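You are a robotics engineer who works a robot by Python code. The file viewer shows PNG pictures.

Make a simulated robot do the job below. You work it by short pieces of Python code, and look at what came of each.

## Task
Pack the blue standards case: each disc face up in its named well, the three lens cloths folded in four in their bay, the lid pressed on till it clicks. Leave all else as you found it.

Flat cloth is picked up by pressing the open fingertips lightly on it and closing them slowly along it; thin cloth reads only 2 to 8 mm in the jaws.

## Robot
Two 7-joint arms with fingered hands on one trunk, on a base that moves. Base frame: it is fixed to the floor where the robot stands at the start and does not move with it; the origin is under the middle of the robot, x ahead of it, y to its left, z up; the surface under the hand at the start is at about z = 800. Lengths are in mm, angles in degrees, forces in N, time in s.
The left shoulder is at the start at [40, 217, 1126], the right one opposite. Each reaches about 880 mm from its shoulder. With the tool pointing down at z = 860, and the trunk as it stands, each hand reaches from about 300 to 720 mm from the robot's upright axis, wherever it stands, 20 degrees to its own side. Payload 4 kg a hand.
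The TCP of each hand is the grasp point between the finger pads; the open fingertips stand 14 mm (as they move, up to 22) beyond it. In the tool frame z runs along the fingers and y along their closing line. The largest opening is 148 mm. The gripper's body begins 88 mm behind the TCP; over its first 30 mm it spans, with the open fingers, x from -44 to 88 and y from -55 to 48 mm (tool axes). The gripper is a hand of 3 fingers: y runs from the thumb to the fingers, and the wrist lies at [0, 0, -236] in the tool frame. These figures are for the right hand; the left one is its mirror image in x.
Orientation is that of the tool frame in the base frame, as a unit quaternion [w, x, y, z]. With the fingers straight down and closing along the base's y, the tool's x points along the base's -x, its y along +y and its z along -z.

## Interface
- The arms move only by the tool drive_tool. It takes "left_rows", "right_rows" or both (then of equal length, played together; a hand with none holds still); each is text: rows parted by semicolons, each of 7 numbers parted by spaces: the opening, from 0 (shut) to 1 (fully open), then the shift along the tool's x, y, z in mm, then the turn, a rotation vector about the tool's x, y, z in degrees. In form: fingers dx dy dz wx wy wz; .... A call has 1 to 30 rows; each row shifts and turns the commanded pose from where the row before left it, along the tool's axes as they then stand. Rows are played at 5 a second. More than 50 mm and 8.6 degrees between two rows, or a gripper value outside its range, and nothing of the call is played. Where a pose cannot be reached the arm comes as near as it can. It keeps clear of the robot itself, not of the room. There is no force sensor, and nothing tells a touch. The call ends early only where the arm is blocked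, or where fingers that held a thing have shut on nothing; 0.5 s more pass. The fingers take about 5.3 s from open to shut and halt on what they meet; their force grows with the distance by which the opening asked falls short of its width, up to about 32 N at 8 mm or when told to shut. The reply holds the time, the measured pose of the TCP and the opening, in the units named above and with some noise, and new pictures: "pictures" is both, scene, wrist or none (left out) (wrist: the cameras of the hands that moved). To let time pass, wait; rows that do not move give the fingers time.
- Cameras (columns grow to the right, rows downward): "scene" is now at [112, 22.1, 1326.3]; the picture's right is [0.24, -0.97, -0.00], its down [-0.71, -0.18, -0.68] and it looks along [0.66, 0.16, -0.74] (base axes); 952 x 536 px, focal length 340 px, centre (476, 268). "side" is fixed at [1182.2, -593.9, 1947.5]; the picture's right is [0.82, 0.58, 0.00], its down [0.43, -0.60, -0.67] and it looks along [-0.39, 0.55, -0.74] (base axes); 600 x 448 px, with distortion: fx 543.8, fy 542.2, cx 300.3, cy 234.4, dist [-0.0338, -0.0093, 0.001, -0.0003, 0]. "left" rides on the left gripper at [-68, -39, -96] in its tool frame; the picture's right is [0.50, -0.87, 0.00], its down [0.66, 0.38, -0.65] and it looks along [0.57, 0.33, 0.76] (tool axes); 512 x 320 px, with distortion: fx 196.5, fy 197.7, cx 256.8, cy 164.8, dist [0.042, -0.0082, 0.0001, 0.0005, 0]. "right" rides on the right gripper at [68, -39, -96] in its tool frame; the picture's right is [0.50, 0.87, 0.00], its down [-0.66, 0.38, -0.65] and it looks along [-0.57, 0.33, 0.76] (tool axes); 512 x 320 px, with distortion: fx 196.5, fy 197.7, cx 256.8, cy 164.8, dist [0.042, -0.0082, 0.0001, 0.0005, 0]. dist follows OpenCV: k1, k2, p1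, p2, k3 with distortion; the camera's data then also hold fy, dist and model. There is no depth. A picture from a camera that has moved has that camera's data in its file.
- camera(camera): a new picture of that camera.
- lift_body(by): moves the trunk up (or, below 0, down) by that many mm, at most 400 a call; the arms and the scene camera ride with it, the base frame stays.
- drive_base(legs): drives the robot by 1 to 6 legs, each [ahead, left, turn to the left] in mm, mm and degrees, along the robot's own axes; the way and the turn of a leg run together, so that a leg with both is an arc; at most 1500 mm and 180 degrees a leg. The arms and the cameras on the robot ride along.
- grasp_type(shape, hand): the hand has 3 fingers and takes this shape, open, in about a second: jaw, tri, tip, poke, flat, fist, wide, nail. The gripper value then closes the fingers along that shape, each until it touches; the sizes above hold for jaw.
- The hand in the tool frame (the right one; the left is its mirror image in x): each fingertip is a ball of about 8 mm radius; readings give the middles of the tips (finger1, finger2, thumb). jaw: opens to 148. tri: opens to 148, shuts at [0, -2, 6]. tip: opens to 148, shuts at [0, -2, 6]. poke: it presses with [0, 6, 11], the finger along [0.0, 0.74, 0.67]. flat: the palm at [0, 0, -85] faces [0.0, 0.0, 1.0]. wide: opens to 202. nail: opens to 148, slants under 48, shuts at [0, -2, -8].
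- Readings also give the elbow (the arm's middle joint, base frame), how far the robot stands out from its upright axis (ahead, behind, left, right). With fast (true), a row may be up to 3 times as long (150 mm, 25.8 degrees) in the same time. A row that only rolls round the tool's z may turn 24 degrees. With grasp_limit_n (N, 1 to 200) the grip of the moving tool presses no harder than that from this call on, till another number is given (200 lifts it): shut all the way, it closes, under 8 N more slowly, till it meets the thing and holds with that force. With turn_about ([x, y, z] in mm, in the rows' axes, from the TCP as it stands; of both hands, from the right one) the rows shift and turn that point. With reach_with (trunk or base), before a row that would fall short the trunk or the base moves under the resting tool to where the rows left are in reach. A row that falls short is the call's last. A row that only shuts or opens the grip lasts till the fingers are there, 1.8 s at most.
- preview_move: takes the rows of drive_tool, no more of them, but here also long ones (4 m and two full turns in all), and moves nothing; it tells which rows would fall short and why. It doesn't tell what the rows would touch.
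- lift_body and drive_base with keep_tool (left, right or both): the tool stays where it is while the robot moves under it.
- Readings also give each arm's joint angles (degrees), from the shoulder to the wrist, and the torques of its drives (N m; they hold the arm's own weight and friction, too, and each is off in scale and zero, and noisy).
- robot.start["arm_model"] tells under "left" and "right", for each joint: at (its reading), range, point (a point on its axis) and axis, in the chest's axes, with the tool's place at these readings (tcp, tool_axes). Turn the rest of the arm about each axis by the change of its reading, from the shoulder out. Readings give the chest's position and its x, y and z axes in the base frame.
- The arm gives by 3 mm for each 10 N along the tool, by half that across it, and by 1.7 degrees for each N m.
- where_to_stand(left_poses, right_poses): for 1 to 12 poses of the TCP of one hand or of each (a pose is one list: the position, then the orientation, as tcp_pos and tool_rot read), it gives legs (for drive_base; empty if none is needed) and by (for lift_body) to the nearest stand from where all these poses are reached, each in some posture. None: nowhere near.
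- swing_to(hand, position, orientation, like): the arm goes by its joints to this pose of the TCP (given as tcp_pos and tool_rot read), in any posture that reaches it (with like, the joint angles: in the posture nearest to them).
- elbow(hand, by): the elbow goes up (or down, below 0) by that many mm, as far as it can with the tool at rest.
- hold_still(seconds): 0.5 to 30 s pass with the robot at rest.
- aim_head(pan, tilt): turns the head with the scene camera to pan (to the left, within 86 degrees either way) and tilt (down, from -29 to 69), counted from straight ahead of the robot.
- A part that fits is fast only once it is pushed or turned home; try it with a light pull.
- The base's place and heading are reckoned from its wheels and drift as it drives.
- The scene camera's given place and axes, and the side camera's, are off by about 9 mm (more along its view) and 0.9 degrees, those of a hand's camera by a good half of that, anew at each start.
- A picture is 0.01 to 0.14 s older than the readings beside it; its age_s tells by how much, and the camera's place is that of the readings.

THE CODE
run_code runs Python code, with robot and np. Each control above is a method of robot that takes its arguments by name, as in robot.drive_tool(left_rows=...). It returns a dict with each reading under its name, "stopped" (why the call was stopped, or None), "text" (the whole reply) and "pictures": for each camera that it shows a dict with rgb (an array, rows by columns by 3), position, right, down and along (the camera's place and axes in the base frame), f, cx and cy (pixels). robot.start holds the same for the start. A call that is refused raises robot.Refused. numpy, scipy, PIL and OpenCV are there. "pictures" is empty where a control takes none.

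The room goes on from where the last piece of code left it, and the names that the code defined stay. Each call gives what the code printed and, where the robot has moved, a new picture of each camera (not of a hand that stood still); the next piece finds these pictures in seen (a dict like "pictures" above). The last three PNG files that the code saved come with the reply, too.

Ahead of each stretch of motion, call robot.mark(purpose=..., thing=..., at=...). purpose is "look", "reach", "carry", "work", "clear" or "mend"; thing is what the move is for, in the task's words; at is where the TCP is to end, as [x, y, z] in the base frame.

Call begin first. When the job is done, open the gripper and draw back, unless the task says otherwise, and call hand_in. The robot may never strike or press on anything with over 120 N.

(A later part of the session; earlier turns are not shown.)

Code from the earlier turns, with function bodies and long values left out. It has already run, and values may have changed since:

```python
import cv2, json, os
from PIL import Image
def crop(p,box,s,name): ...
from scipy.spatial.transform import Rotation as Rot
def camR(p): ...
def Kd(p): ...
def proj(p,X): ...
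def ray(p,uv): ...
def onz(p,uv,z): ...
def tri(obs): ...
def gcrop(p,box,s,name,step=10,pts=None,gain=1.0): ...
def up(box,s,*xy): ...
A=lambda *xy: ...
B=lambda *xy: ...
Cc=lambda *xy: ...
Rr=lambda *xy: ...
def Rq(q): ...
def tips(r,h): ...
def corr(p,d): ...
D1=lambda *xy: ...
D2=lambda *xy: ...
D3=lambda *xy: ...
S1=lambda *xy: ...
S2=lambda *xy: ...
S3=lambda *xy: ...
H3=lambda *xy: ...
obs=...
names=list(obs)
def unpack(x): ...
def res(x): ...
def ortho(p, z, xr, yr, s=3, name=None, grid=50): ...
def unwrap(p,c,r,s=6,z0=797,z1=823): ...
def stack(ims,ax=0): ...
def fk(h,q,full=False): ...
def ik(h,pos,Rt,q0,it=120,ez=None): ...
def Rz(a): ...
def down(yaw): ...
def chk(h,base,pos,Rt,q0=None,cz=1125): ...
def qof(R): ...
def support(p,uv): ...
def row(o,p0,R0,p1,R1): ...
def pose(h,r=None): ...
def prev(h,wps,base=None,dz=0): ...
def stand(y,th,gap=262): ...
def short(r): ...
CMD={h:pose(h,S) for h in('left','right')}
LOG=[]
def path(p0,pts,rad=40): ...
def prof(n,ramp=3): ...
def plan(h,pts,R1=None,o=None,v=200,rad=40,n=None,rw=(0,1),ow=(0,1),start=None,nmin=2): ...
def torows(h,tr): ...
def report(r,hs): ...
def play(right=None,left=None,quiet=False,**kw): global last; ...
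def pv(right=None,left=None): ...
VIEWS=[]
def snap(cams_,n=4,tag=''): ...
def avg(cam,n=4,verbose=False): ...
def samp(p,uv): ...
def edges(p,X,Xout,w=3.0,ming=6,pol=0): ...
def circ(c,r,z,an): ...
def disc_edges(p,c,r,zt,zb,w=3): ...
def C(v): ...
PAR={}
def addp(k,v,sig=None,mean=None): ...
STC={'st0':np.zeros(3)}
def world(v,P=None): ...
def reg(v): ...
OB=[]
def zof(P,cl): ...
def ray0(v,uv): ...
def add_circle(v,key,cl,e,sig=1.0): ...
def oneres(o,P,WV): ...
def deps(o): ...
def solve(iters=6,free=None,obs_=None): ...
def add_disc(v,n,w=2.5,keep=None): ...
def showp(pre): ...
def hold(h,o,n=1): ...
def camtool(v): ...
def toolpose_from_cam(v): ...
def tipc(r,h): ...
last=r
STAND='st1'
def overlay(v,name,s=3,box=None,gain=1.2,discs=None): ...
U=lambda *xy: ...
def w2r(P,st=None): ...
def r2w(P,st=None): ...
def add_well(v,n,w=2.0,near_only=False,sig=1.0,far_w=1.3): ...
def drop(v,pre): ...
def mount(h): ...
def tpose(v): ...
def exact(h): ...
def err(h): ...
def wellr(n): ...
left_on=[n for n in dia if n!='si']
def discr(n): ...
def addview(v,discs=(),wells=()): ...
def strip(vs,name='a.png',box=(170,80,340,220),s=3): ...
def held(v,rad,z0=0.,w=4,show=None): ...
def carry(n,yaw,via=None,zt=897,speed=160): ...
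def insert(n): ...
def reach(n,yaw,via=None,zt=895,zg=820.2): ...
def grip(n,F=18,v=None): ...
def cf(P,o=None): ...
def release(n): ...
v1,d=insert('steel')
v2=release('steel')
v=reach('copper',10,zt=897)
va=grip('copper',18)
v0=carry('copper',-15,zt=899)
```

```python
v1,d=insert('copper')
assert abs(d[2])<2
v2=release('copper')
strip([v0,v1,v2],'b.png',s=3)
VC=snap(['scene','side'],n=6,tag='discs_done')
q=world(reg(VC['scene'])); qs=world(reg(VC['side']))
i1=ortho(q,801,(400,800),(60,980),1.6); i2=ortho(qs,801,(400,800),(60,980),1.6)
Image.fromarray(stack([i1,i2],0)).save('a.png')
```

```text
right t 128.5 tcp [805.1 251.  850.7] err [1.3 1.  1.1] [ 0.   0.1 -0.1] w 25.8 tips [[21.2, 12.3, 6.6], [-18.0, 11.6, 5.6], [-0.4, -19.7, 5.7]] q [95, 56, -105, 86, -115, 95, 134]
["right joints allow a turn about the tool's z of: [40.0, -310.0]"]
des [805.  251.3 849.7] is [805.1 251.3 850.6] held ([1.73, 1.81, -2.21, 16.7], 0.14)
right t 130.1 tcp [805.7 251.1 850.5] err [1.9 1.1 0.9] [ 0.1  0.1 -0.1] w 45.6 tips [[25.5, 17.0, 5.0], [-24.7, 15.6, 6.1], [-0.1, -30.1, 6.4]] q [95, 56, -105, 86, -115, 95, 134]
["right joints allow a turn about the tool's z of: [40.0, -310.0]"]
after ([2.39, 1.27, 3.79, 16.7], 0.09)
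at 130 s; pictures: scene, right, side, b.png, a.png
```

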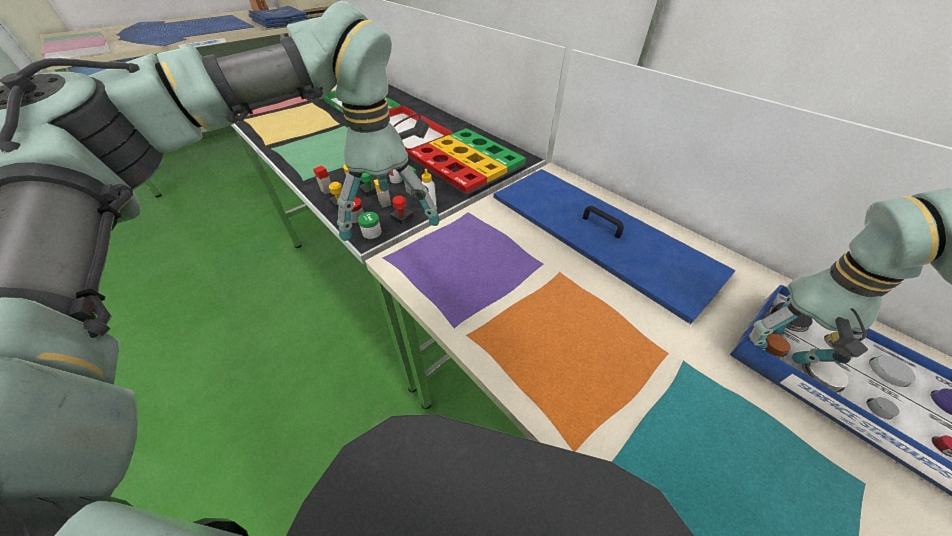

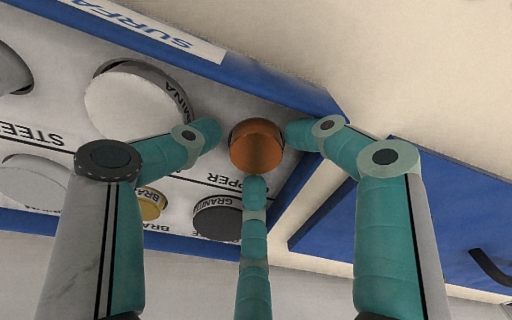

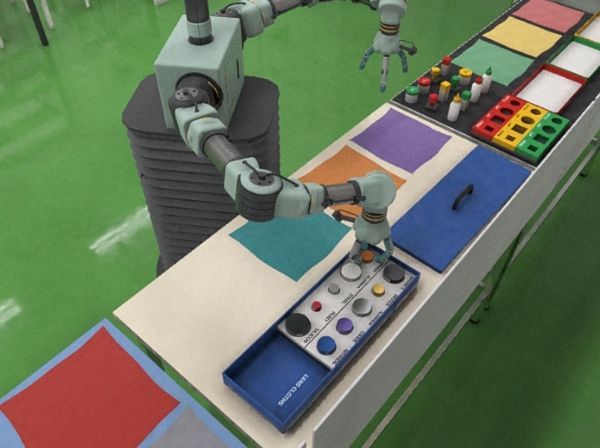

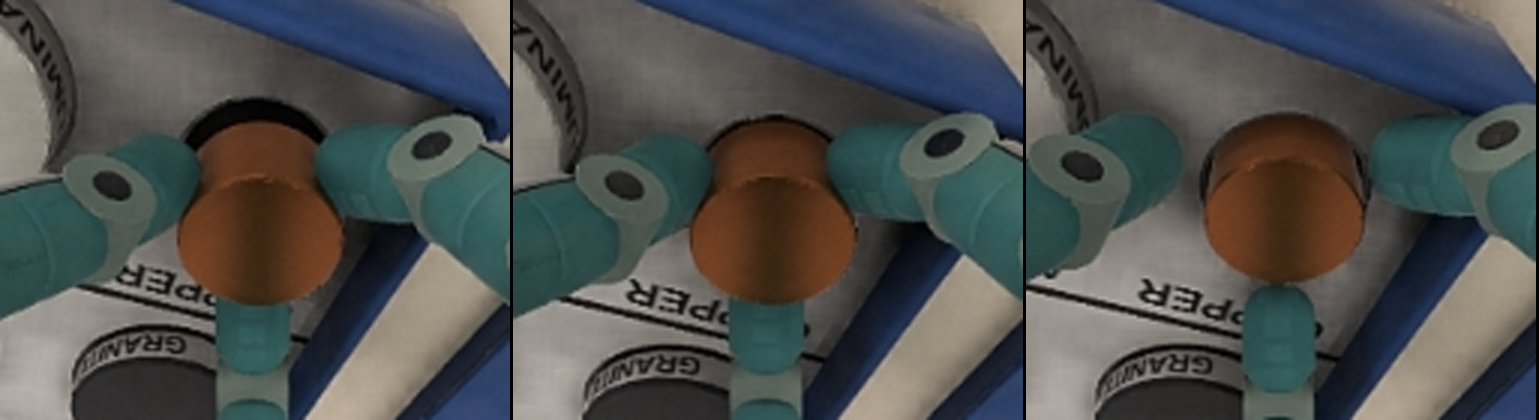

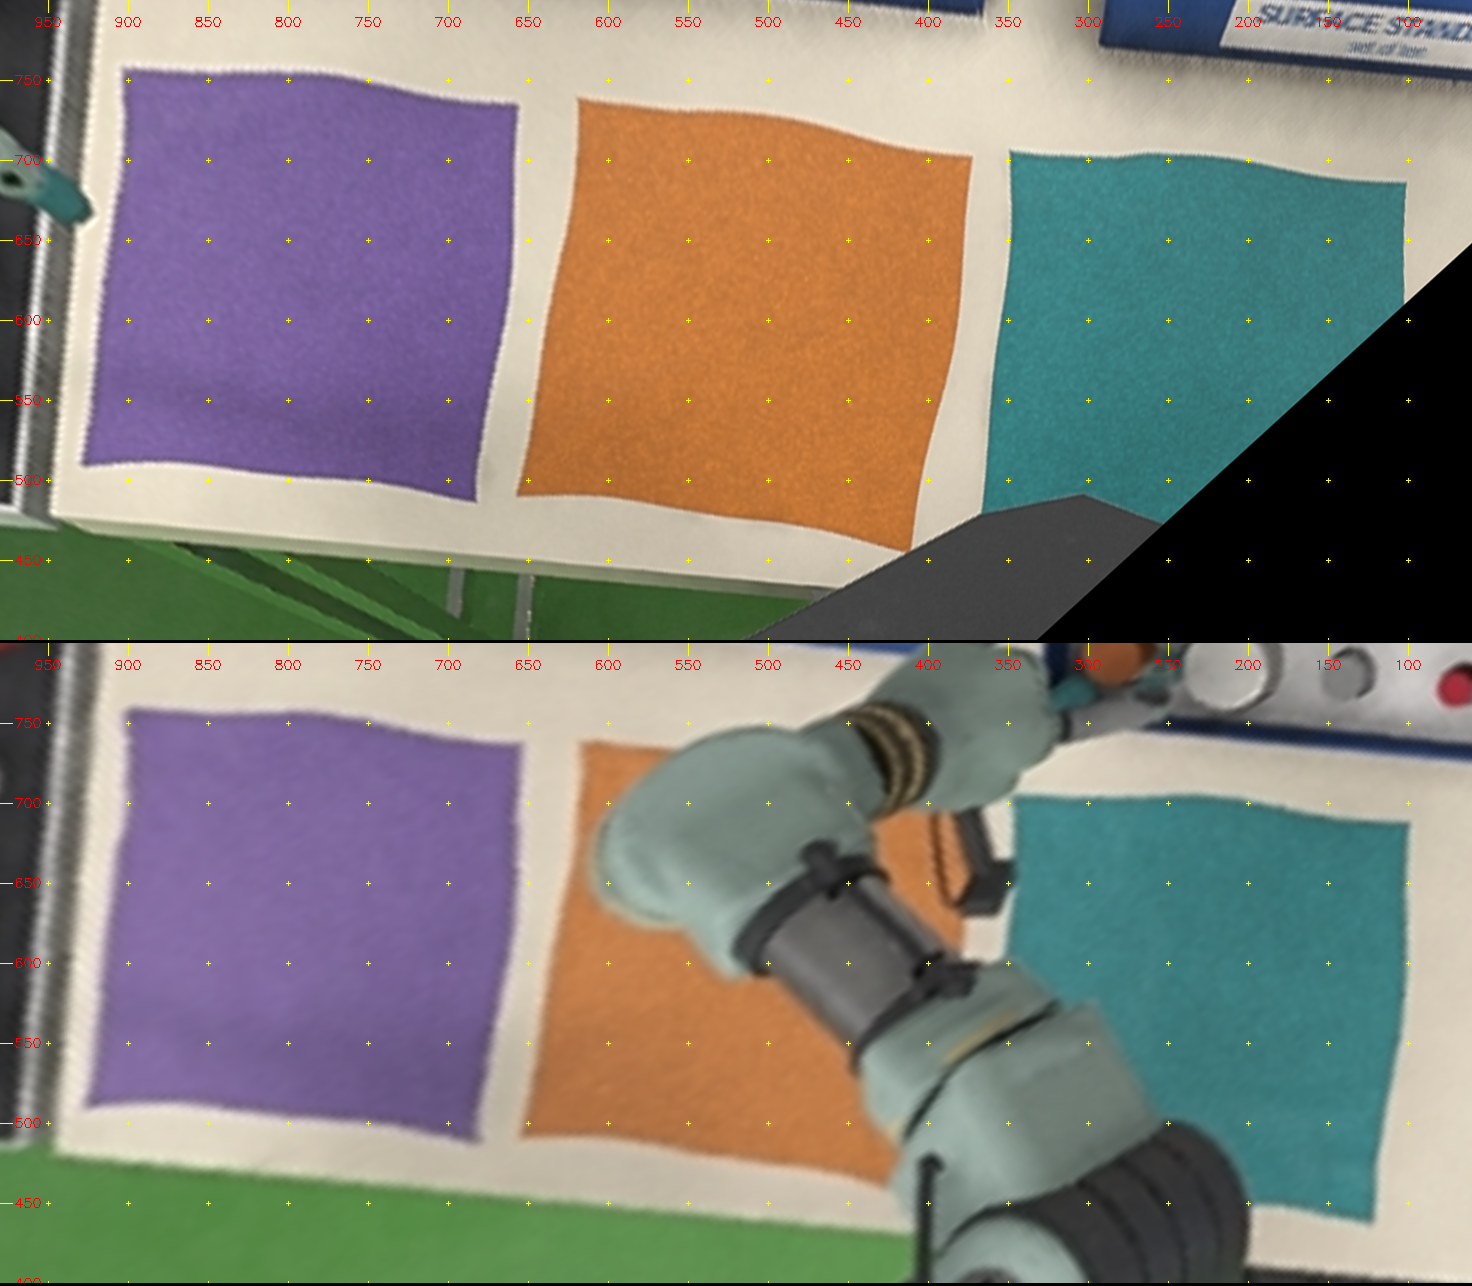

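```python
T0=np.array([369.6,-244.4]); TR_=Rz(-5.3)
def t2w(a,b,z=0): return np.r_[T0,0]+TR_@np.array([a,b,z],float)
def w2t(P): return (np.atleast_2d(P)[:,:2]-T0)@TR_[:2,:2]
for n in names:
    if 'p_'+n in PAR: print(n,w2t(PAR['p_'+n])[0])
def Ry(a): return Rot.from_euler('y',a,degrees=True).as_matrix()
def Rx(a): return Rot.from_euler('x',a,degrees=True).as_matrix()
def prev2(wl,wr,base):
    cur=last['robot x, y, heading']; kw={}
    for h,wps in(('left',wl),('right',wr)):
        if not wps: continue
        p,R=pose(h); rows=[]
        for P,Rt in wps:
            Rb=Rz(cur[2]-base[2]); P=Rb@(np.array(P,float)-[base[0],base[1],0])+[cur[0],cur[1],0]; Rt=Rb@Rt
            rows.append(row(.3,p,R,P,Rt)); p,R=P,Rt
        kw[h+'_rows']=';'.join(rows)
    return [l for l in robot.preview_move(**kw)['text'].split('\n') if 'fingertips' not in l]
for a0 in(-340,-370):
  for tilt in(20,30,40):
    base=np.r_[t2w(a0,490)[:2],-5.3]
    def seq(b,yaw): return [(t2w(255,b,900),TR_@down(yaw)),(t2w(255,b,815),TR_@down(yaw)),(t2w(170,b,915),TR_@Ry(-tilt/2)@down(yaw)),(t2w(45,b,825),TR_@Ry(-tilt)@down(yaw))]
    print(a0,tilt,prev2(seq(585,135),seq(395,45),base))
```

```text
teal_nr [ 33.2 371.7]
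teal_fr [283.6 372.7]
teal_fl [280.3 622.3]
teal_nl [ 28.8 619.1]
or_nr [ 25.2 659.8]
or_fr [275.4 643.8]
or_nl [ 38.1 907.6]
or_fl [288.1 893.3]
pu_nr [ 31.5 933.8]
pu_nl [  31.2 1179.2]
pu_fl [ 281.1 1178. ]
pu_fr [281.5 930.6]
tab_nr [-0.9  0.6]
tab_nl [   0.6 1197.3]
case_nl [349.8 570.5]
case_fl [527.9 571.8]
case_nr [349.2  48.9]
case_fr [529.5  49.2]
lid_nr [364.6 644.7]
lid_fr [554.9 642.4]
lid_nl [ 376.7 1179.9]
lid_fl [ 567.8 1174. ]
-340 20 ['every row is in reach']
-340 30 ['every row is in reach']
-340 40 ['left hand would fall short: row 4 (row 4: joint 5, 7 at its end (1 is at the shoulder); short by 37.0 mm and 5.0 degrees; the last pose is in reach with the trunk moved by 50.0 mm; with reach_with the robot looks for a place from which the rows are in reach)', 'right hand would fall short: row 4 (row 4: joint 5, 7 at its end (1 is at the shoulder); short by 36.0 mm and 5.0 degrees; the last pose is in reach with the trunk moved by 50.0 mm; with reach_with the robot looks for a place from which the rows are in reach)']
-370 20 ['every row is in reach']
-370 30 ['every row is in reach']
-370 40 ['left hand would fall short: row 4 (row 4: joint 3, 5, 7 at its end (1 is at the shoulder); short by 29.0 mm and 4.0 degrees; another posture of the arm reaches the last pose; with reach_with the robot looks for a place from which the rows are in reach)', 'right hand would fall short: row 4 (row 4: joint 3, 5, 7 at its end (1 is at the shoulder); short by 27.0 mm and 4.0 degrees; another posture of the arm reaches the last pose; with reach_with the robot looks for a place from which the rows are in reach)']
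at 130 s; pictures: scene, side
```

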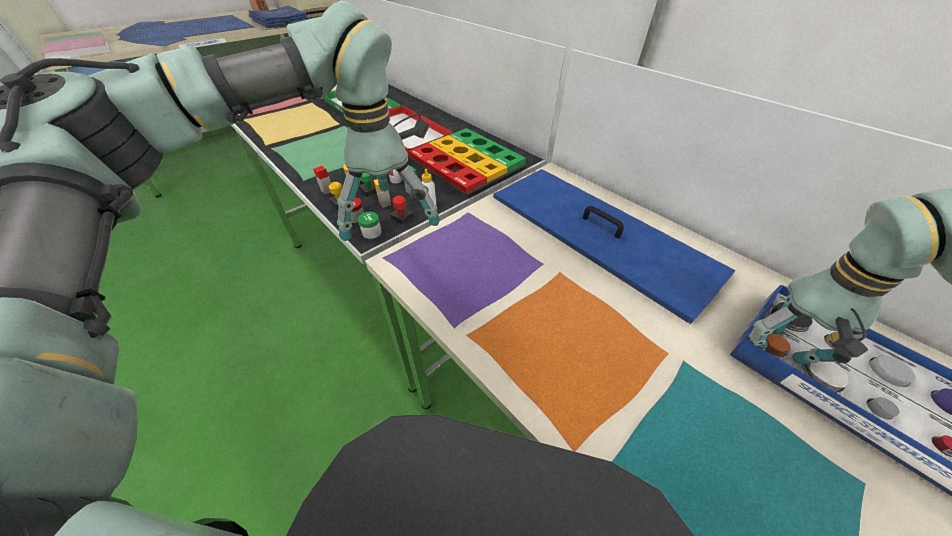

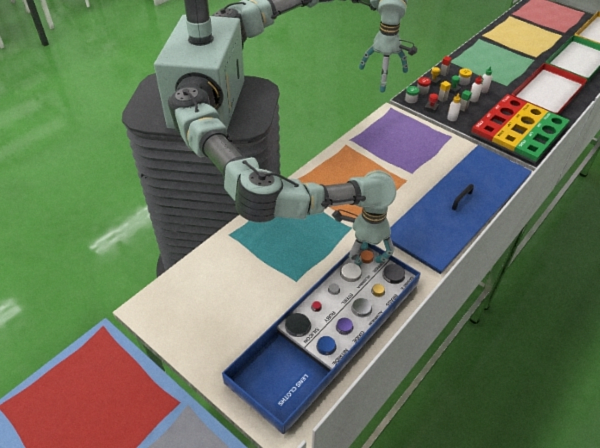

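```python
def rf(x,y,z):
    b=last['robot x, y, heading']; return Rz(b[2])@np.array([x,y,z],float)+[b[0],b[1],0]
def hd(): return last['robot x, y, heading'][2]
def both(fr,fl):
    n=max(len(fr(None)),len(fl(None))); return fr(n),fl(n)
CMD['left']=pose('left')
pr=CMD['right'][0]
trr,trl=both(lambda n:plan('right',[np.r_[pr[:2],905],rf(570,-105,905)],down(hd()+45),o=46/148,v=200,rad=30,rw=(.1,1),n=n),
             lambda n:plan('left',[rf(570,105,905)],down(hd()+135),o=46/148,v=200,n=n))
print(len(trr),pv(trr,trl))
robot.mark(purpose='reach',thing='teal lens cloth',at=list(np.round(t2w(252,402,815),1)))
play(trr,trl)
def drive_to(xy,heading,st):
    global last,STAND
    b=last['robot x, y, heading']; tgt=w2r(np.r_[xy[:2],0])[:2]; th=heading-PAR[STAND][2]-b[2]
    d=Rz(-b[2]-th/2)[:2,:2]@(tgt-b[:2])/np.sinc(np.radians(th/2)/np.pi)
    r=robot.drive_base(legs=[[float(d[0]),float(d[1]),float(th)]]); print('leg',d,th,'wanted',tgt,'got',r['robot x, y, heading'],r['stopped'])
    newstand(r,st); return r
def newstand(r,st):
    global last,STAND
    last=r; LOG.append(r); c=np.r_[r['robot x, y, heading'][:2],0]; off=r2w(c)-c; a=PAR[STAND][2]
    STAND=st; STC[st]=c; addp(st,[off[0],off[1],a],[15,15,2])
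    for h in CMD: CMD[h]=pose(h)
r=drive_to(t2w(-345,496),-5.3,'st2')
VV=snap(['scene','side','right','left'],tag='st2')
overlay(VV['scene'],'a.png',2,(120,60,840,460),discs=['si'])
Image.fromarray(stack([cv2.resize(VV[h]['rgb'],None,fx=1.6,fy=1.6,interpolation=cv2.INTER_CUBIC) for h in('left','right')],1)).save('b.png')
```

```text
20 every row is in reach
right t 135.4 tcp [712.5 533.2 904.9] err [ 1.6  0.6 -0.1] [-0.   0.3 -0.1] w 46.5 tips [[27.9, 16.7, 6.1], [-26.9, 15.6, 5.8], [-0.2, -31.5, 6.7]] q [100, 20, -105, 78, -107, 97, 71]
left t 135.4 tcp [610.4 717.8 906.4] err [-1.9 -0.2  1.4] [-0.1 -0.2 -0.2] w 44.8 tips [[-26.2, 14.6, 6.0], [26.2, 14.9, 5.5], [-0.2, -30.9, 6.7]] q [84, 21, -76, 79, -141, 124, 58]
["left joints allow a turn about the tool's z of: [240.0, -130.0]", "right joints allow a turn about the tool's z of: [130.0, -240.0]"]
leg [-102.6  -56. ] -33.306431879677284 wanted [ 70.  283.6] got [66.8, 279.4, -4.8] None
at 138 s; pictures: scene, right, left, side, a.png, b.png
```

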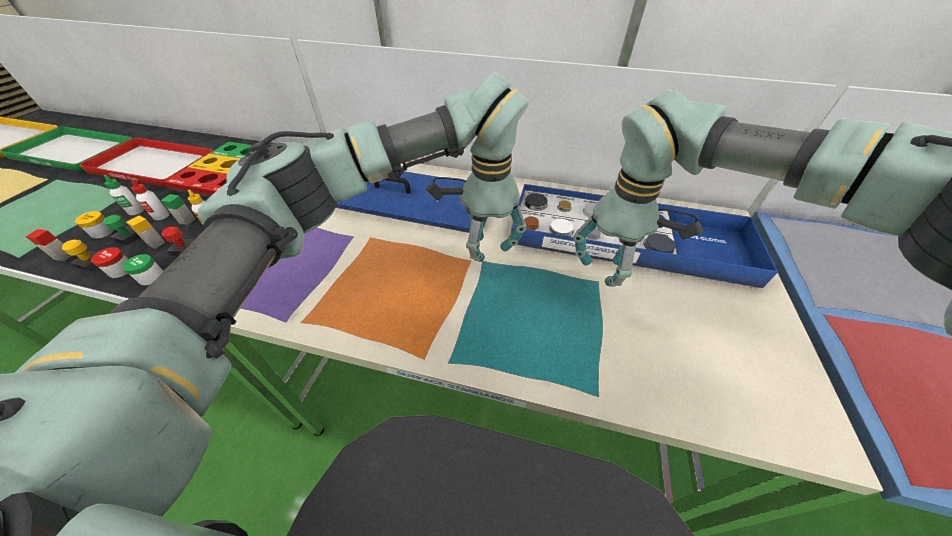

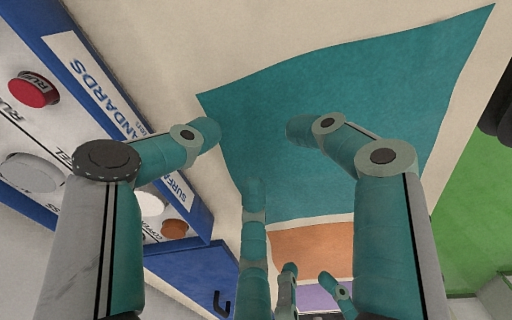

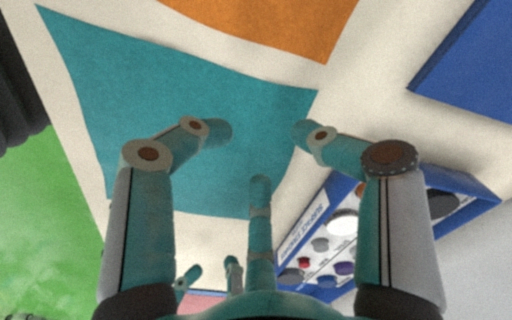

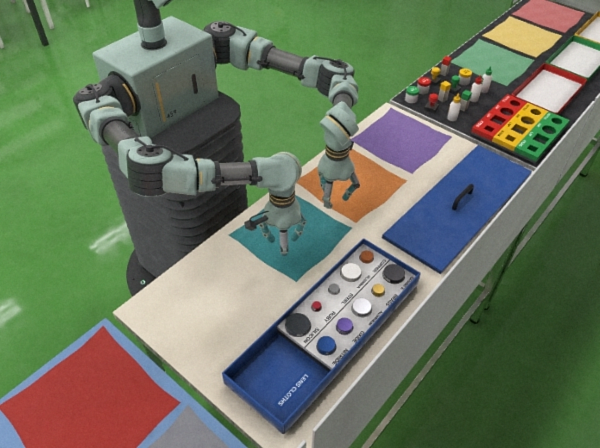

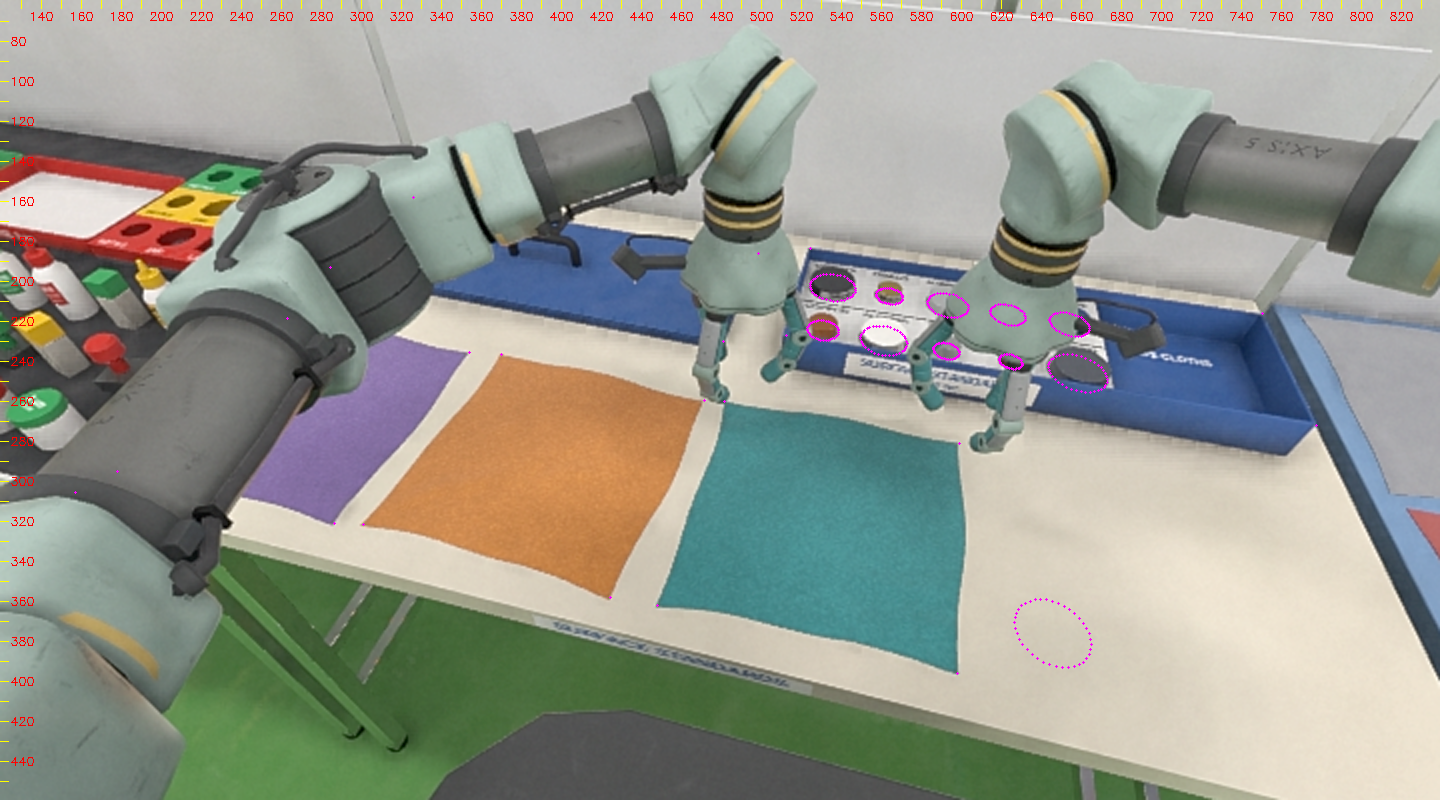

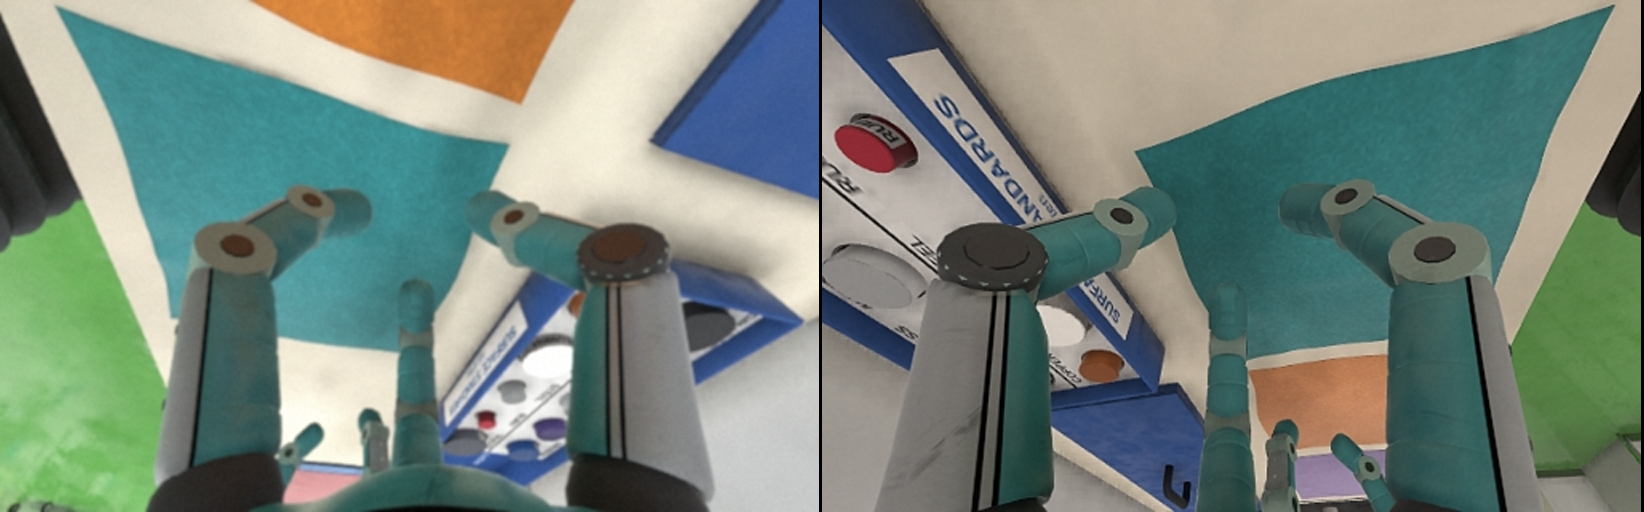

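```python
for v in VV.values(): reg(v)
U=lambda *xy: up((120,60),2,*xy)[0]
for n,xy in dict(teal_nl=(656,606),teal_nr=(958,674),teal_fr=(958,444),teal_fl=(724,403),or_nr=(610,599),or_nl=(362,525),or_fl=(501,355),or_fr=(703,401),pu_nr=(333,524),pu_fr=(468,353),case_fl=(809,249),case_nr=(1316,425),case_fr=(1261,313)).items():
    OB.append(('pt',VV['scene'],('p_'+n,obs[n][0]),U(xy),.5))
U=lambda *xy: up((0,0),1.6,*xy)[0]
for n,xy in dict(teal_nl=(55,5),teal_fl=(510,144),or_fr=(521,103),case_fl=(803,321)).items(): OB.append(('pt',VV['left'],('p_'+n,obs[n][0]),U(xy),.6))
for n,xy in dict(teal_fr=(1135-822,151),teal_nr=(1615-822,4)).items(): OB.append(('pt',VV['right'],('p_'+n,obs[n][0]),U(xy),.6))
SD=solve(3); showp(('cam_','z','st2'))
def t2r(a,b,z): return w2r(t2w(a,b,z))
def RT(): return Rz(-5.3-PAR[STAND][2])
def r2t(P): return np.r_[w2t(r2w(P))[0],P[2]]
gR=t2r(283.6-27,372.7+27,0); gL=t2r(280.3-27,622.3-27,0)
z0=819.5
trr,trl=both(lambda n:plan('right',[np.r_[gR[:2],860],np.r_[gR[:2],z0]],RT()@down(45),v=110,n=n),lambda n:plan('left',[np.r_[gL[:2],860],np.r_[gL[:2],z0]],RT()@down(135),v=110,n=n))
print(pv(trr,trl))
play(trr,trl)
for h in('right','left'): print(h,r2t(exact(h)[0]),err(h))
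```

```text
median |r| 0.13 n 3942
cam_scene [6.63, -3.04, 0.02, 0.79, 0.11, -0.61] [0.65, 0.83, 0.61, 0.07, 0.05, 0.05]
cam_side [1.73, 4.13, 6.35, -0.68, 0.26, -0.28] [2.35, 2.03, 1.23, 0.08, 0.09, 0.06]
cam_right [2.82, -1.7, 2.9, -0.14, 0.02, 0.24] [0.28, 0.44, 0.52, 0.05, 0.05, 0.05]
cam_left [-2.59, 0.29, -5.34, 0.36, -0.11, -0.43] [0.77, 0.88, 0.67, 0.17, 0.11, 0.1]
z [799.17, 819.96, 832.51, 848.64, 811.99] [0.61, 0.62, 0.64, 0.79, 1.09]
st2 [3.2, -1.97, -0.09] [0.58, 0.92, 0.08]
every row is in reach
right t 139.6 tcp [659.7 133.1 819.6] err [0.6 0.3 0.1] [-0.1 -0.  -0. ] w 46.5 tips [[27.9, 16.7, 6.1], [-26.9, 15.6, 5.8], [-0.2, -31.5, 6.7]] q [91, 14, -106, 65, -109, 90, 68]
left t 139.6 tcp [673.9 328.5 819.1] err [ 0.4  0.6 -0.4] [-0.2  0.2 -0.1] w 44.8 tips [[-26.2, 14.6, 6.0], [26.2, 14.9, 5.5], [-0.2, -30.9, 6.7]] q [77, 16, -77, 67, -143, 114, 56]
["left joints allow a turn about the tool's z of: [240.0, -120.0]", "right joints allow a turn about the tool's z of: [110.0, -240.0]"]
right [257.7 399.9 819.6] [1.1 0.1 0.1]
left [252.  597.3 818.8] [-1.2  2.1 -0.7]
at 140 s; pictures: scene, right, left, side
```

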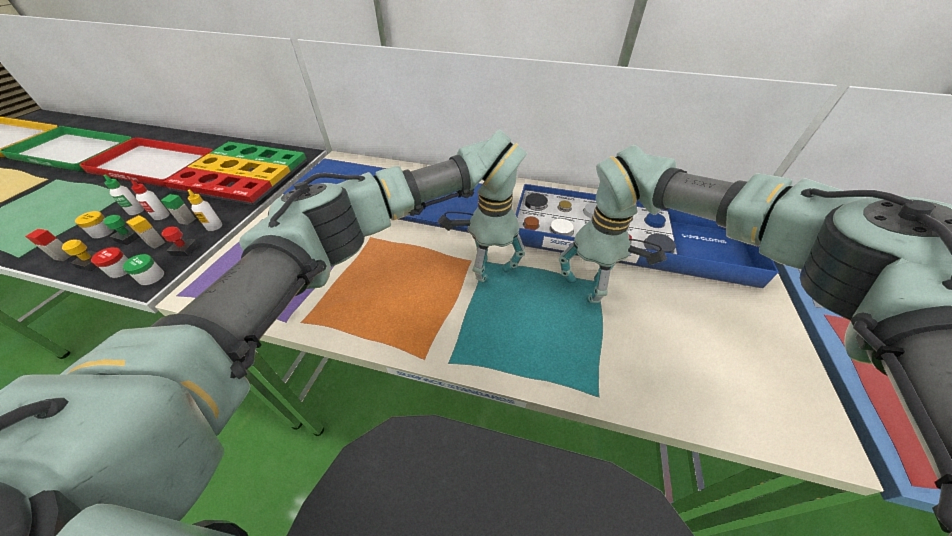

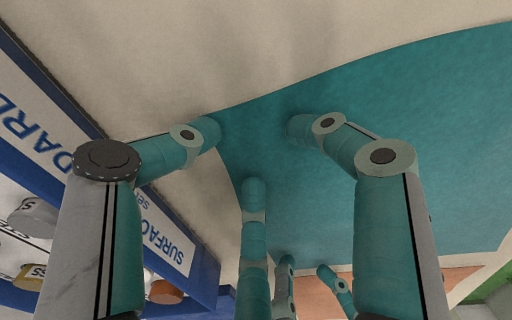

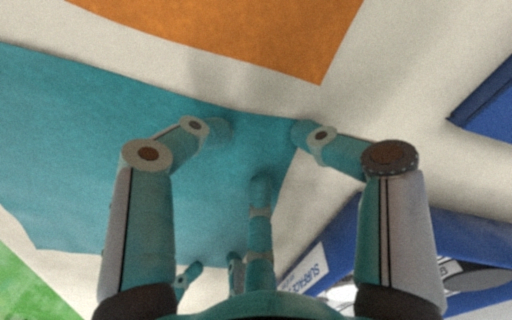

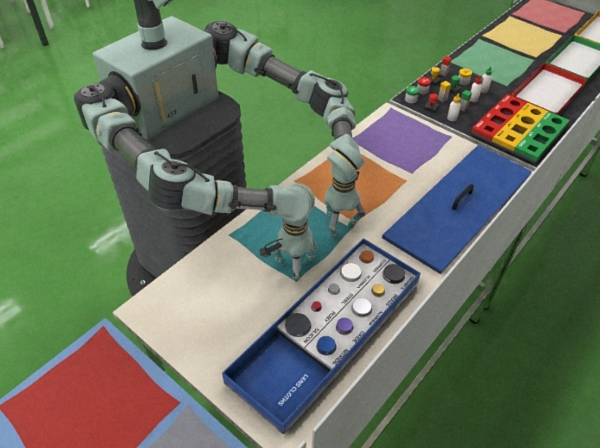

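```python
VH=snap(['right','left'],tag='teal_over')
for v in VIEWS:
    if v['cam']=='left':
        p,R=pose('left',v['read']); print(v['tag'],np.round(np.r_[R.T@(v['position']-p),np.degrees(Rot.from_matrix(R.T@camR(v).T).as_rotvec())],2).tolist())
mount('left'); mount('right')
def tq(): 
    for h in('right','left'): print(h,'torques',last[h+'_joint torques'])
tq()
def dz(h,z,n=2): return plan(h,[np.r_[CMD[h][0][:2],z]],n=n)
play(dz('right',814.8),dz('left',815.0)); tq()
for h in('right','left'): print(h,r2t(exact(h)[0]),err(h))
```

```text
start [-66.8, -38.8, -96.4, -37.02, 21.45, -57.36]
st1 [-66.85, -38.61, -96.31, -37.07, 21.3, -57.33]
st2 [-68.51, -38.43, -96.51, -36.92, 21.16, -57.37]
teal_over [-68.67, -38.35, -96.26, -36.9, 21.29, -57.32]
right torques [19.84, -0.65, 5.13, -1.89, -0.38, -0.17, 0.27]
left torques [21.48, -0.05, 4.88, 0.59, -0.02, -0.11, 0.01]
right t 140.5 tcp [659.8 133.  815.9] err [0.7 0.2 1.1] [-0.1 -0.  -0. ] w 46.8 tips [[27.0, 15.6, 6.4], [-26.9, 15.6, 5.8], [-0.2, -31.5, 6.7]] q [90, 14, -106, 65, -109, 90, 68]
left t 140.5 tcp [673.4 328.5 815.8] err [-0.1  0.6  0.8] [-0.2  0.1 -0.2] w 44.8 tips [[-26.2, 14.6, 6.0], [26.2, 14.9, 5.5], [-0.2, -30.9, 6.7]] q [76, 16, -77, 67, -143, 113, 56]
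["left joints allow a turn about the tool's z of: [240.0, -120.0]", "right joints allow a turn about the tool's z of: [110.0, -240.0]"]
right torques [19.07, -1.27, 4.21, -2.61, -0.2, -0.01, 0.1]
left torques [19.82, 0.83, 4.84, 1.08, -0.1, 0.01, 0.04]
right [257.8 399.9 816.1] [1.2 0.  1.3]
left [252.3 596.6 815.6] [-0.9  1.4  0.6]
at 140 s; pictures: scene, right, left, side
```

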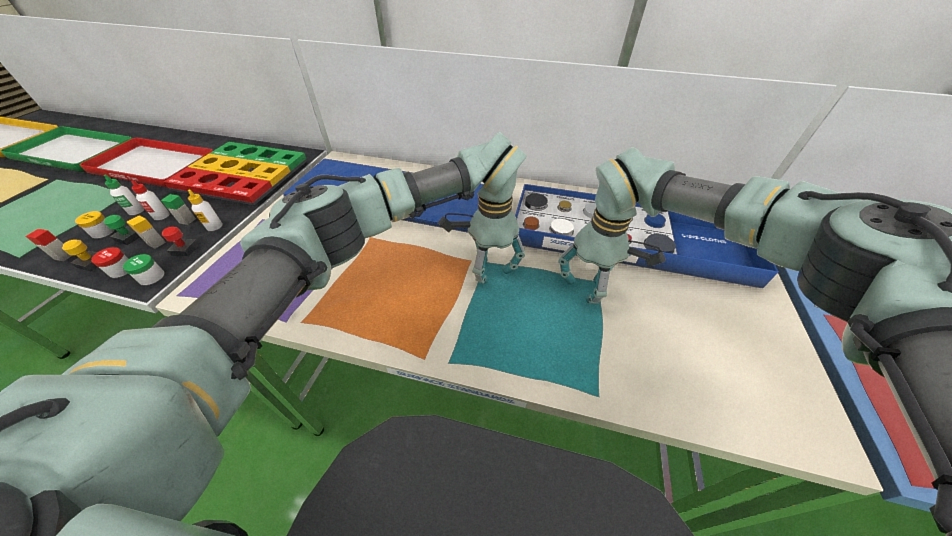

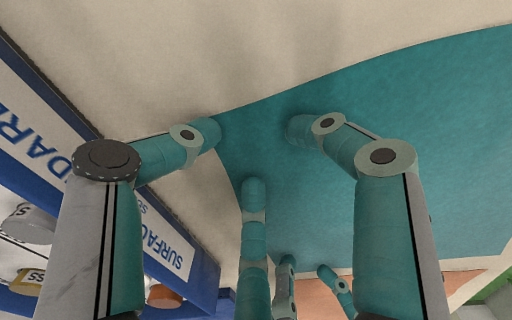

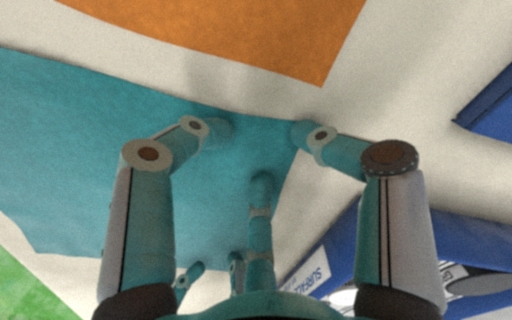

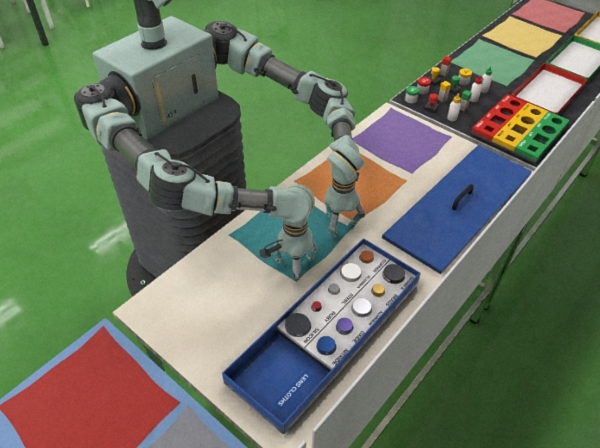

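```python
play(dz('right',812.6),dz('left',812.8)); tq()
for h in('right','left'): print(h,r2t(exact(h)[0]),err(h))
VH=snap(['right','left'],tag='teal_press')
strip([VH['left'],VH['right']],'a.png',box=(150,70,370,230),s=4)
```

```text
right t 141.4 tcp [659.8 133.8 815.6] err [0.7 1.  3. ] [ 0.  -0.1 -0. ] w 46.2 tips [[26.5, 15.0, 5.7], [-26.4, 15.0, 6.0], [-0.1, -30.3, 5.7]] q [90, 14, -106, 64, -109, 90, 68]
left t 141.4 tcp [673.6 328.2 815.2] err [0.1 0.3 2.4] [-0.1  0.  -0.2] w 46.8 tips [[-25.7, 15.4, 4.7], [26.2, 14.9, 5.5], [-0.2, -30.9, 6.7]] q [76, 16, -77, 66, -143, 113, 56]
["left joints allow a turn about the tool's z of: [240.0, -120.0]", "right joints allow a turn about the tool's z of: [110.0, -240.0]"]
right torques [17.07, -0.25, 3.32, -2.33, -0.27, -0.09, 0.3]
left torques [18.68, -0.01, 4.11, 0.35, -0.08, -0.16, -0.08]
right [257.8 400.6 815.7] [1.3 0.8 3.1]
left [252.6 596.4 815. ] [-0.6  1.2  2.2]
at 141 s; pictures: scene, side, a.png
```

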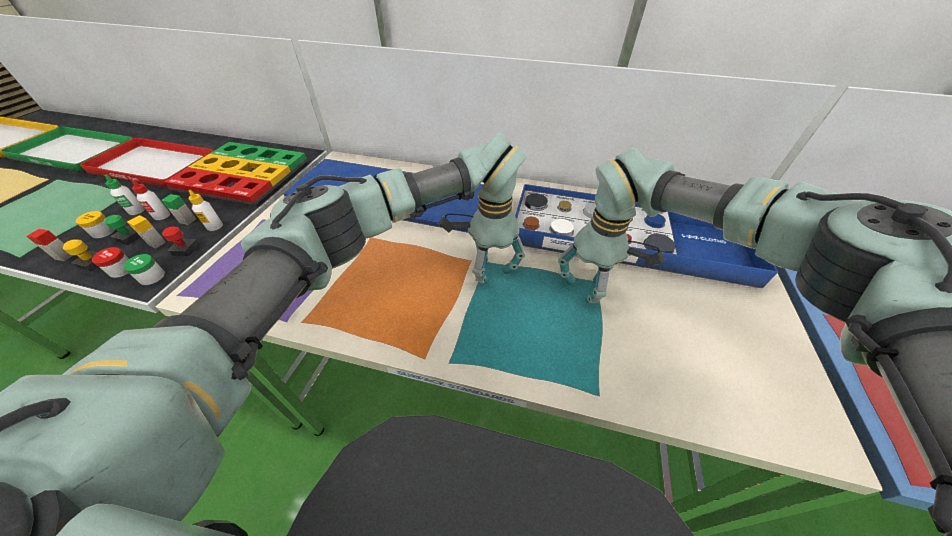

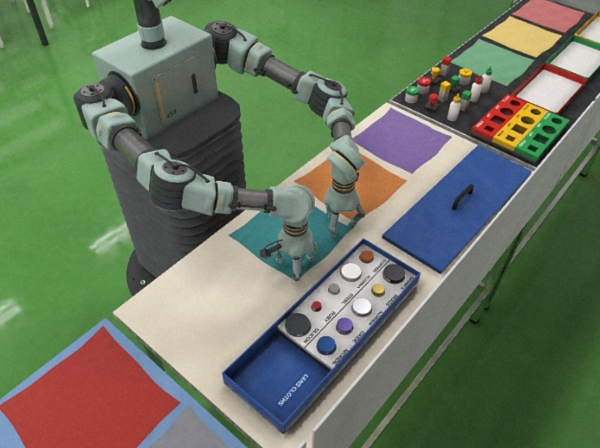

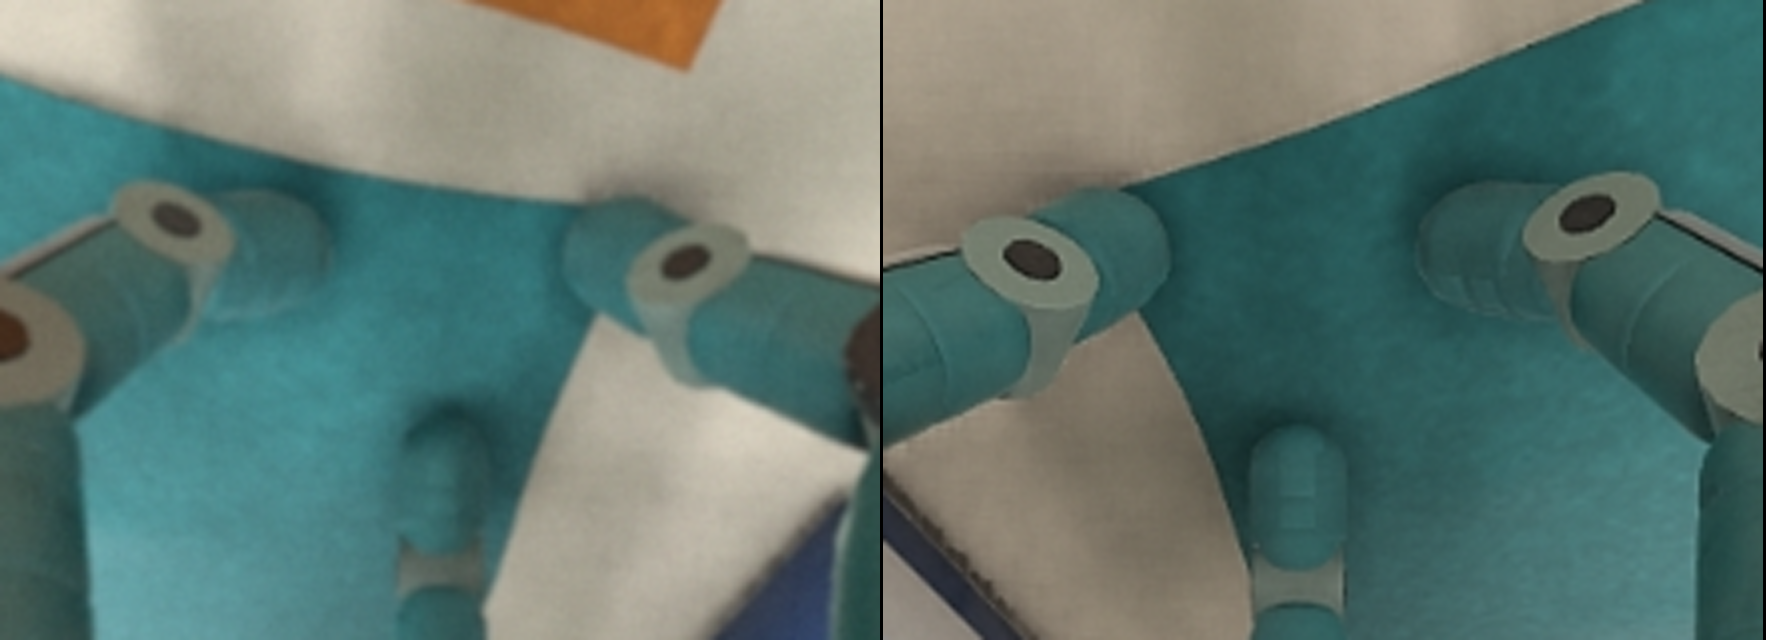

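```python
robot.mark(purpose='work',thing='teal lens cloth',at=list(np.round(t2r(50,400,825),1)))
play(hold('right',0,2),hold('left',0,2),grasp_limit_n=20); tq()
VH=snap(['right','left','scene'],tag='teal_pinch')
strip([VH['left'],VH['right']],'a.png',box=(120,40,400,260),s=3)
crop(VH['scene'],(420,200,660,420),4,'b.png')
```

```text
right t 144.2 tcp [660.  133.7 815.2] err [0.9 0.9 2.6] [ 0.  -0.1 -0. ] w 5.3 tips [[5.1, 6.9, 5.8], [-6.6, 3.0, -1.5], [0.0, -5.2, 5.2]] q [90, 14, -106, 65, -109, 90, 68]
left t 144.2 tcp [674.  327.6 815.8] err [ 0.5 -0.3  3. ] [-0.1  0.  -0.4] w 3.9 tips [[-9.3, 7.8, 6.7], [9.1, 5.8, -0.7], [0.1, -5.2, 5.5]] q [76, 16, -77, 66, -143, 113, 56]
["left joints allow a turn about the tool's z of: [240.0, -120.0]", "right joints allow a turn about the tool's z of: [110.0, -240.0]"]
right torques [17.34, -0.45, 3.53, -1.54, -0.26, 0.01, 0.27]
left torques [17.68, 1.04, 3.39, 0.82, -0.13, -0.02, 0.05]
at 145 s; pictures: scene, right, left, side, a.png, b.png
```

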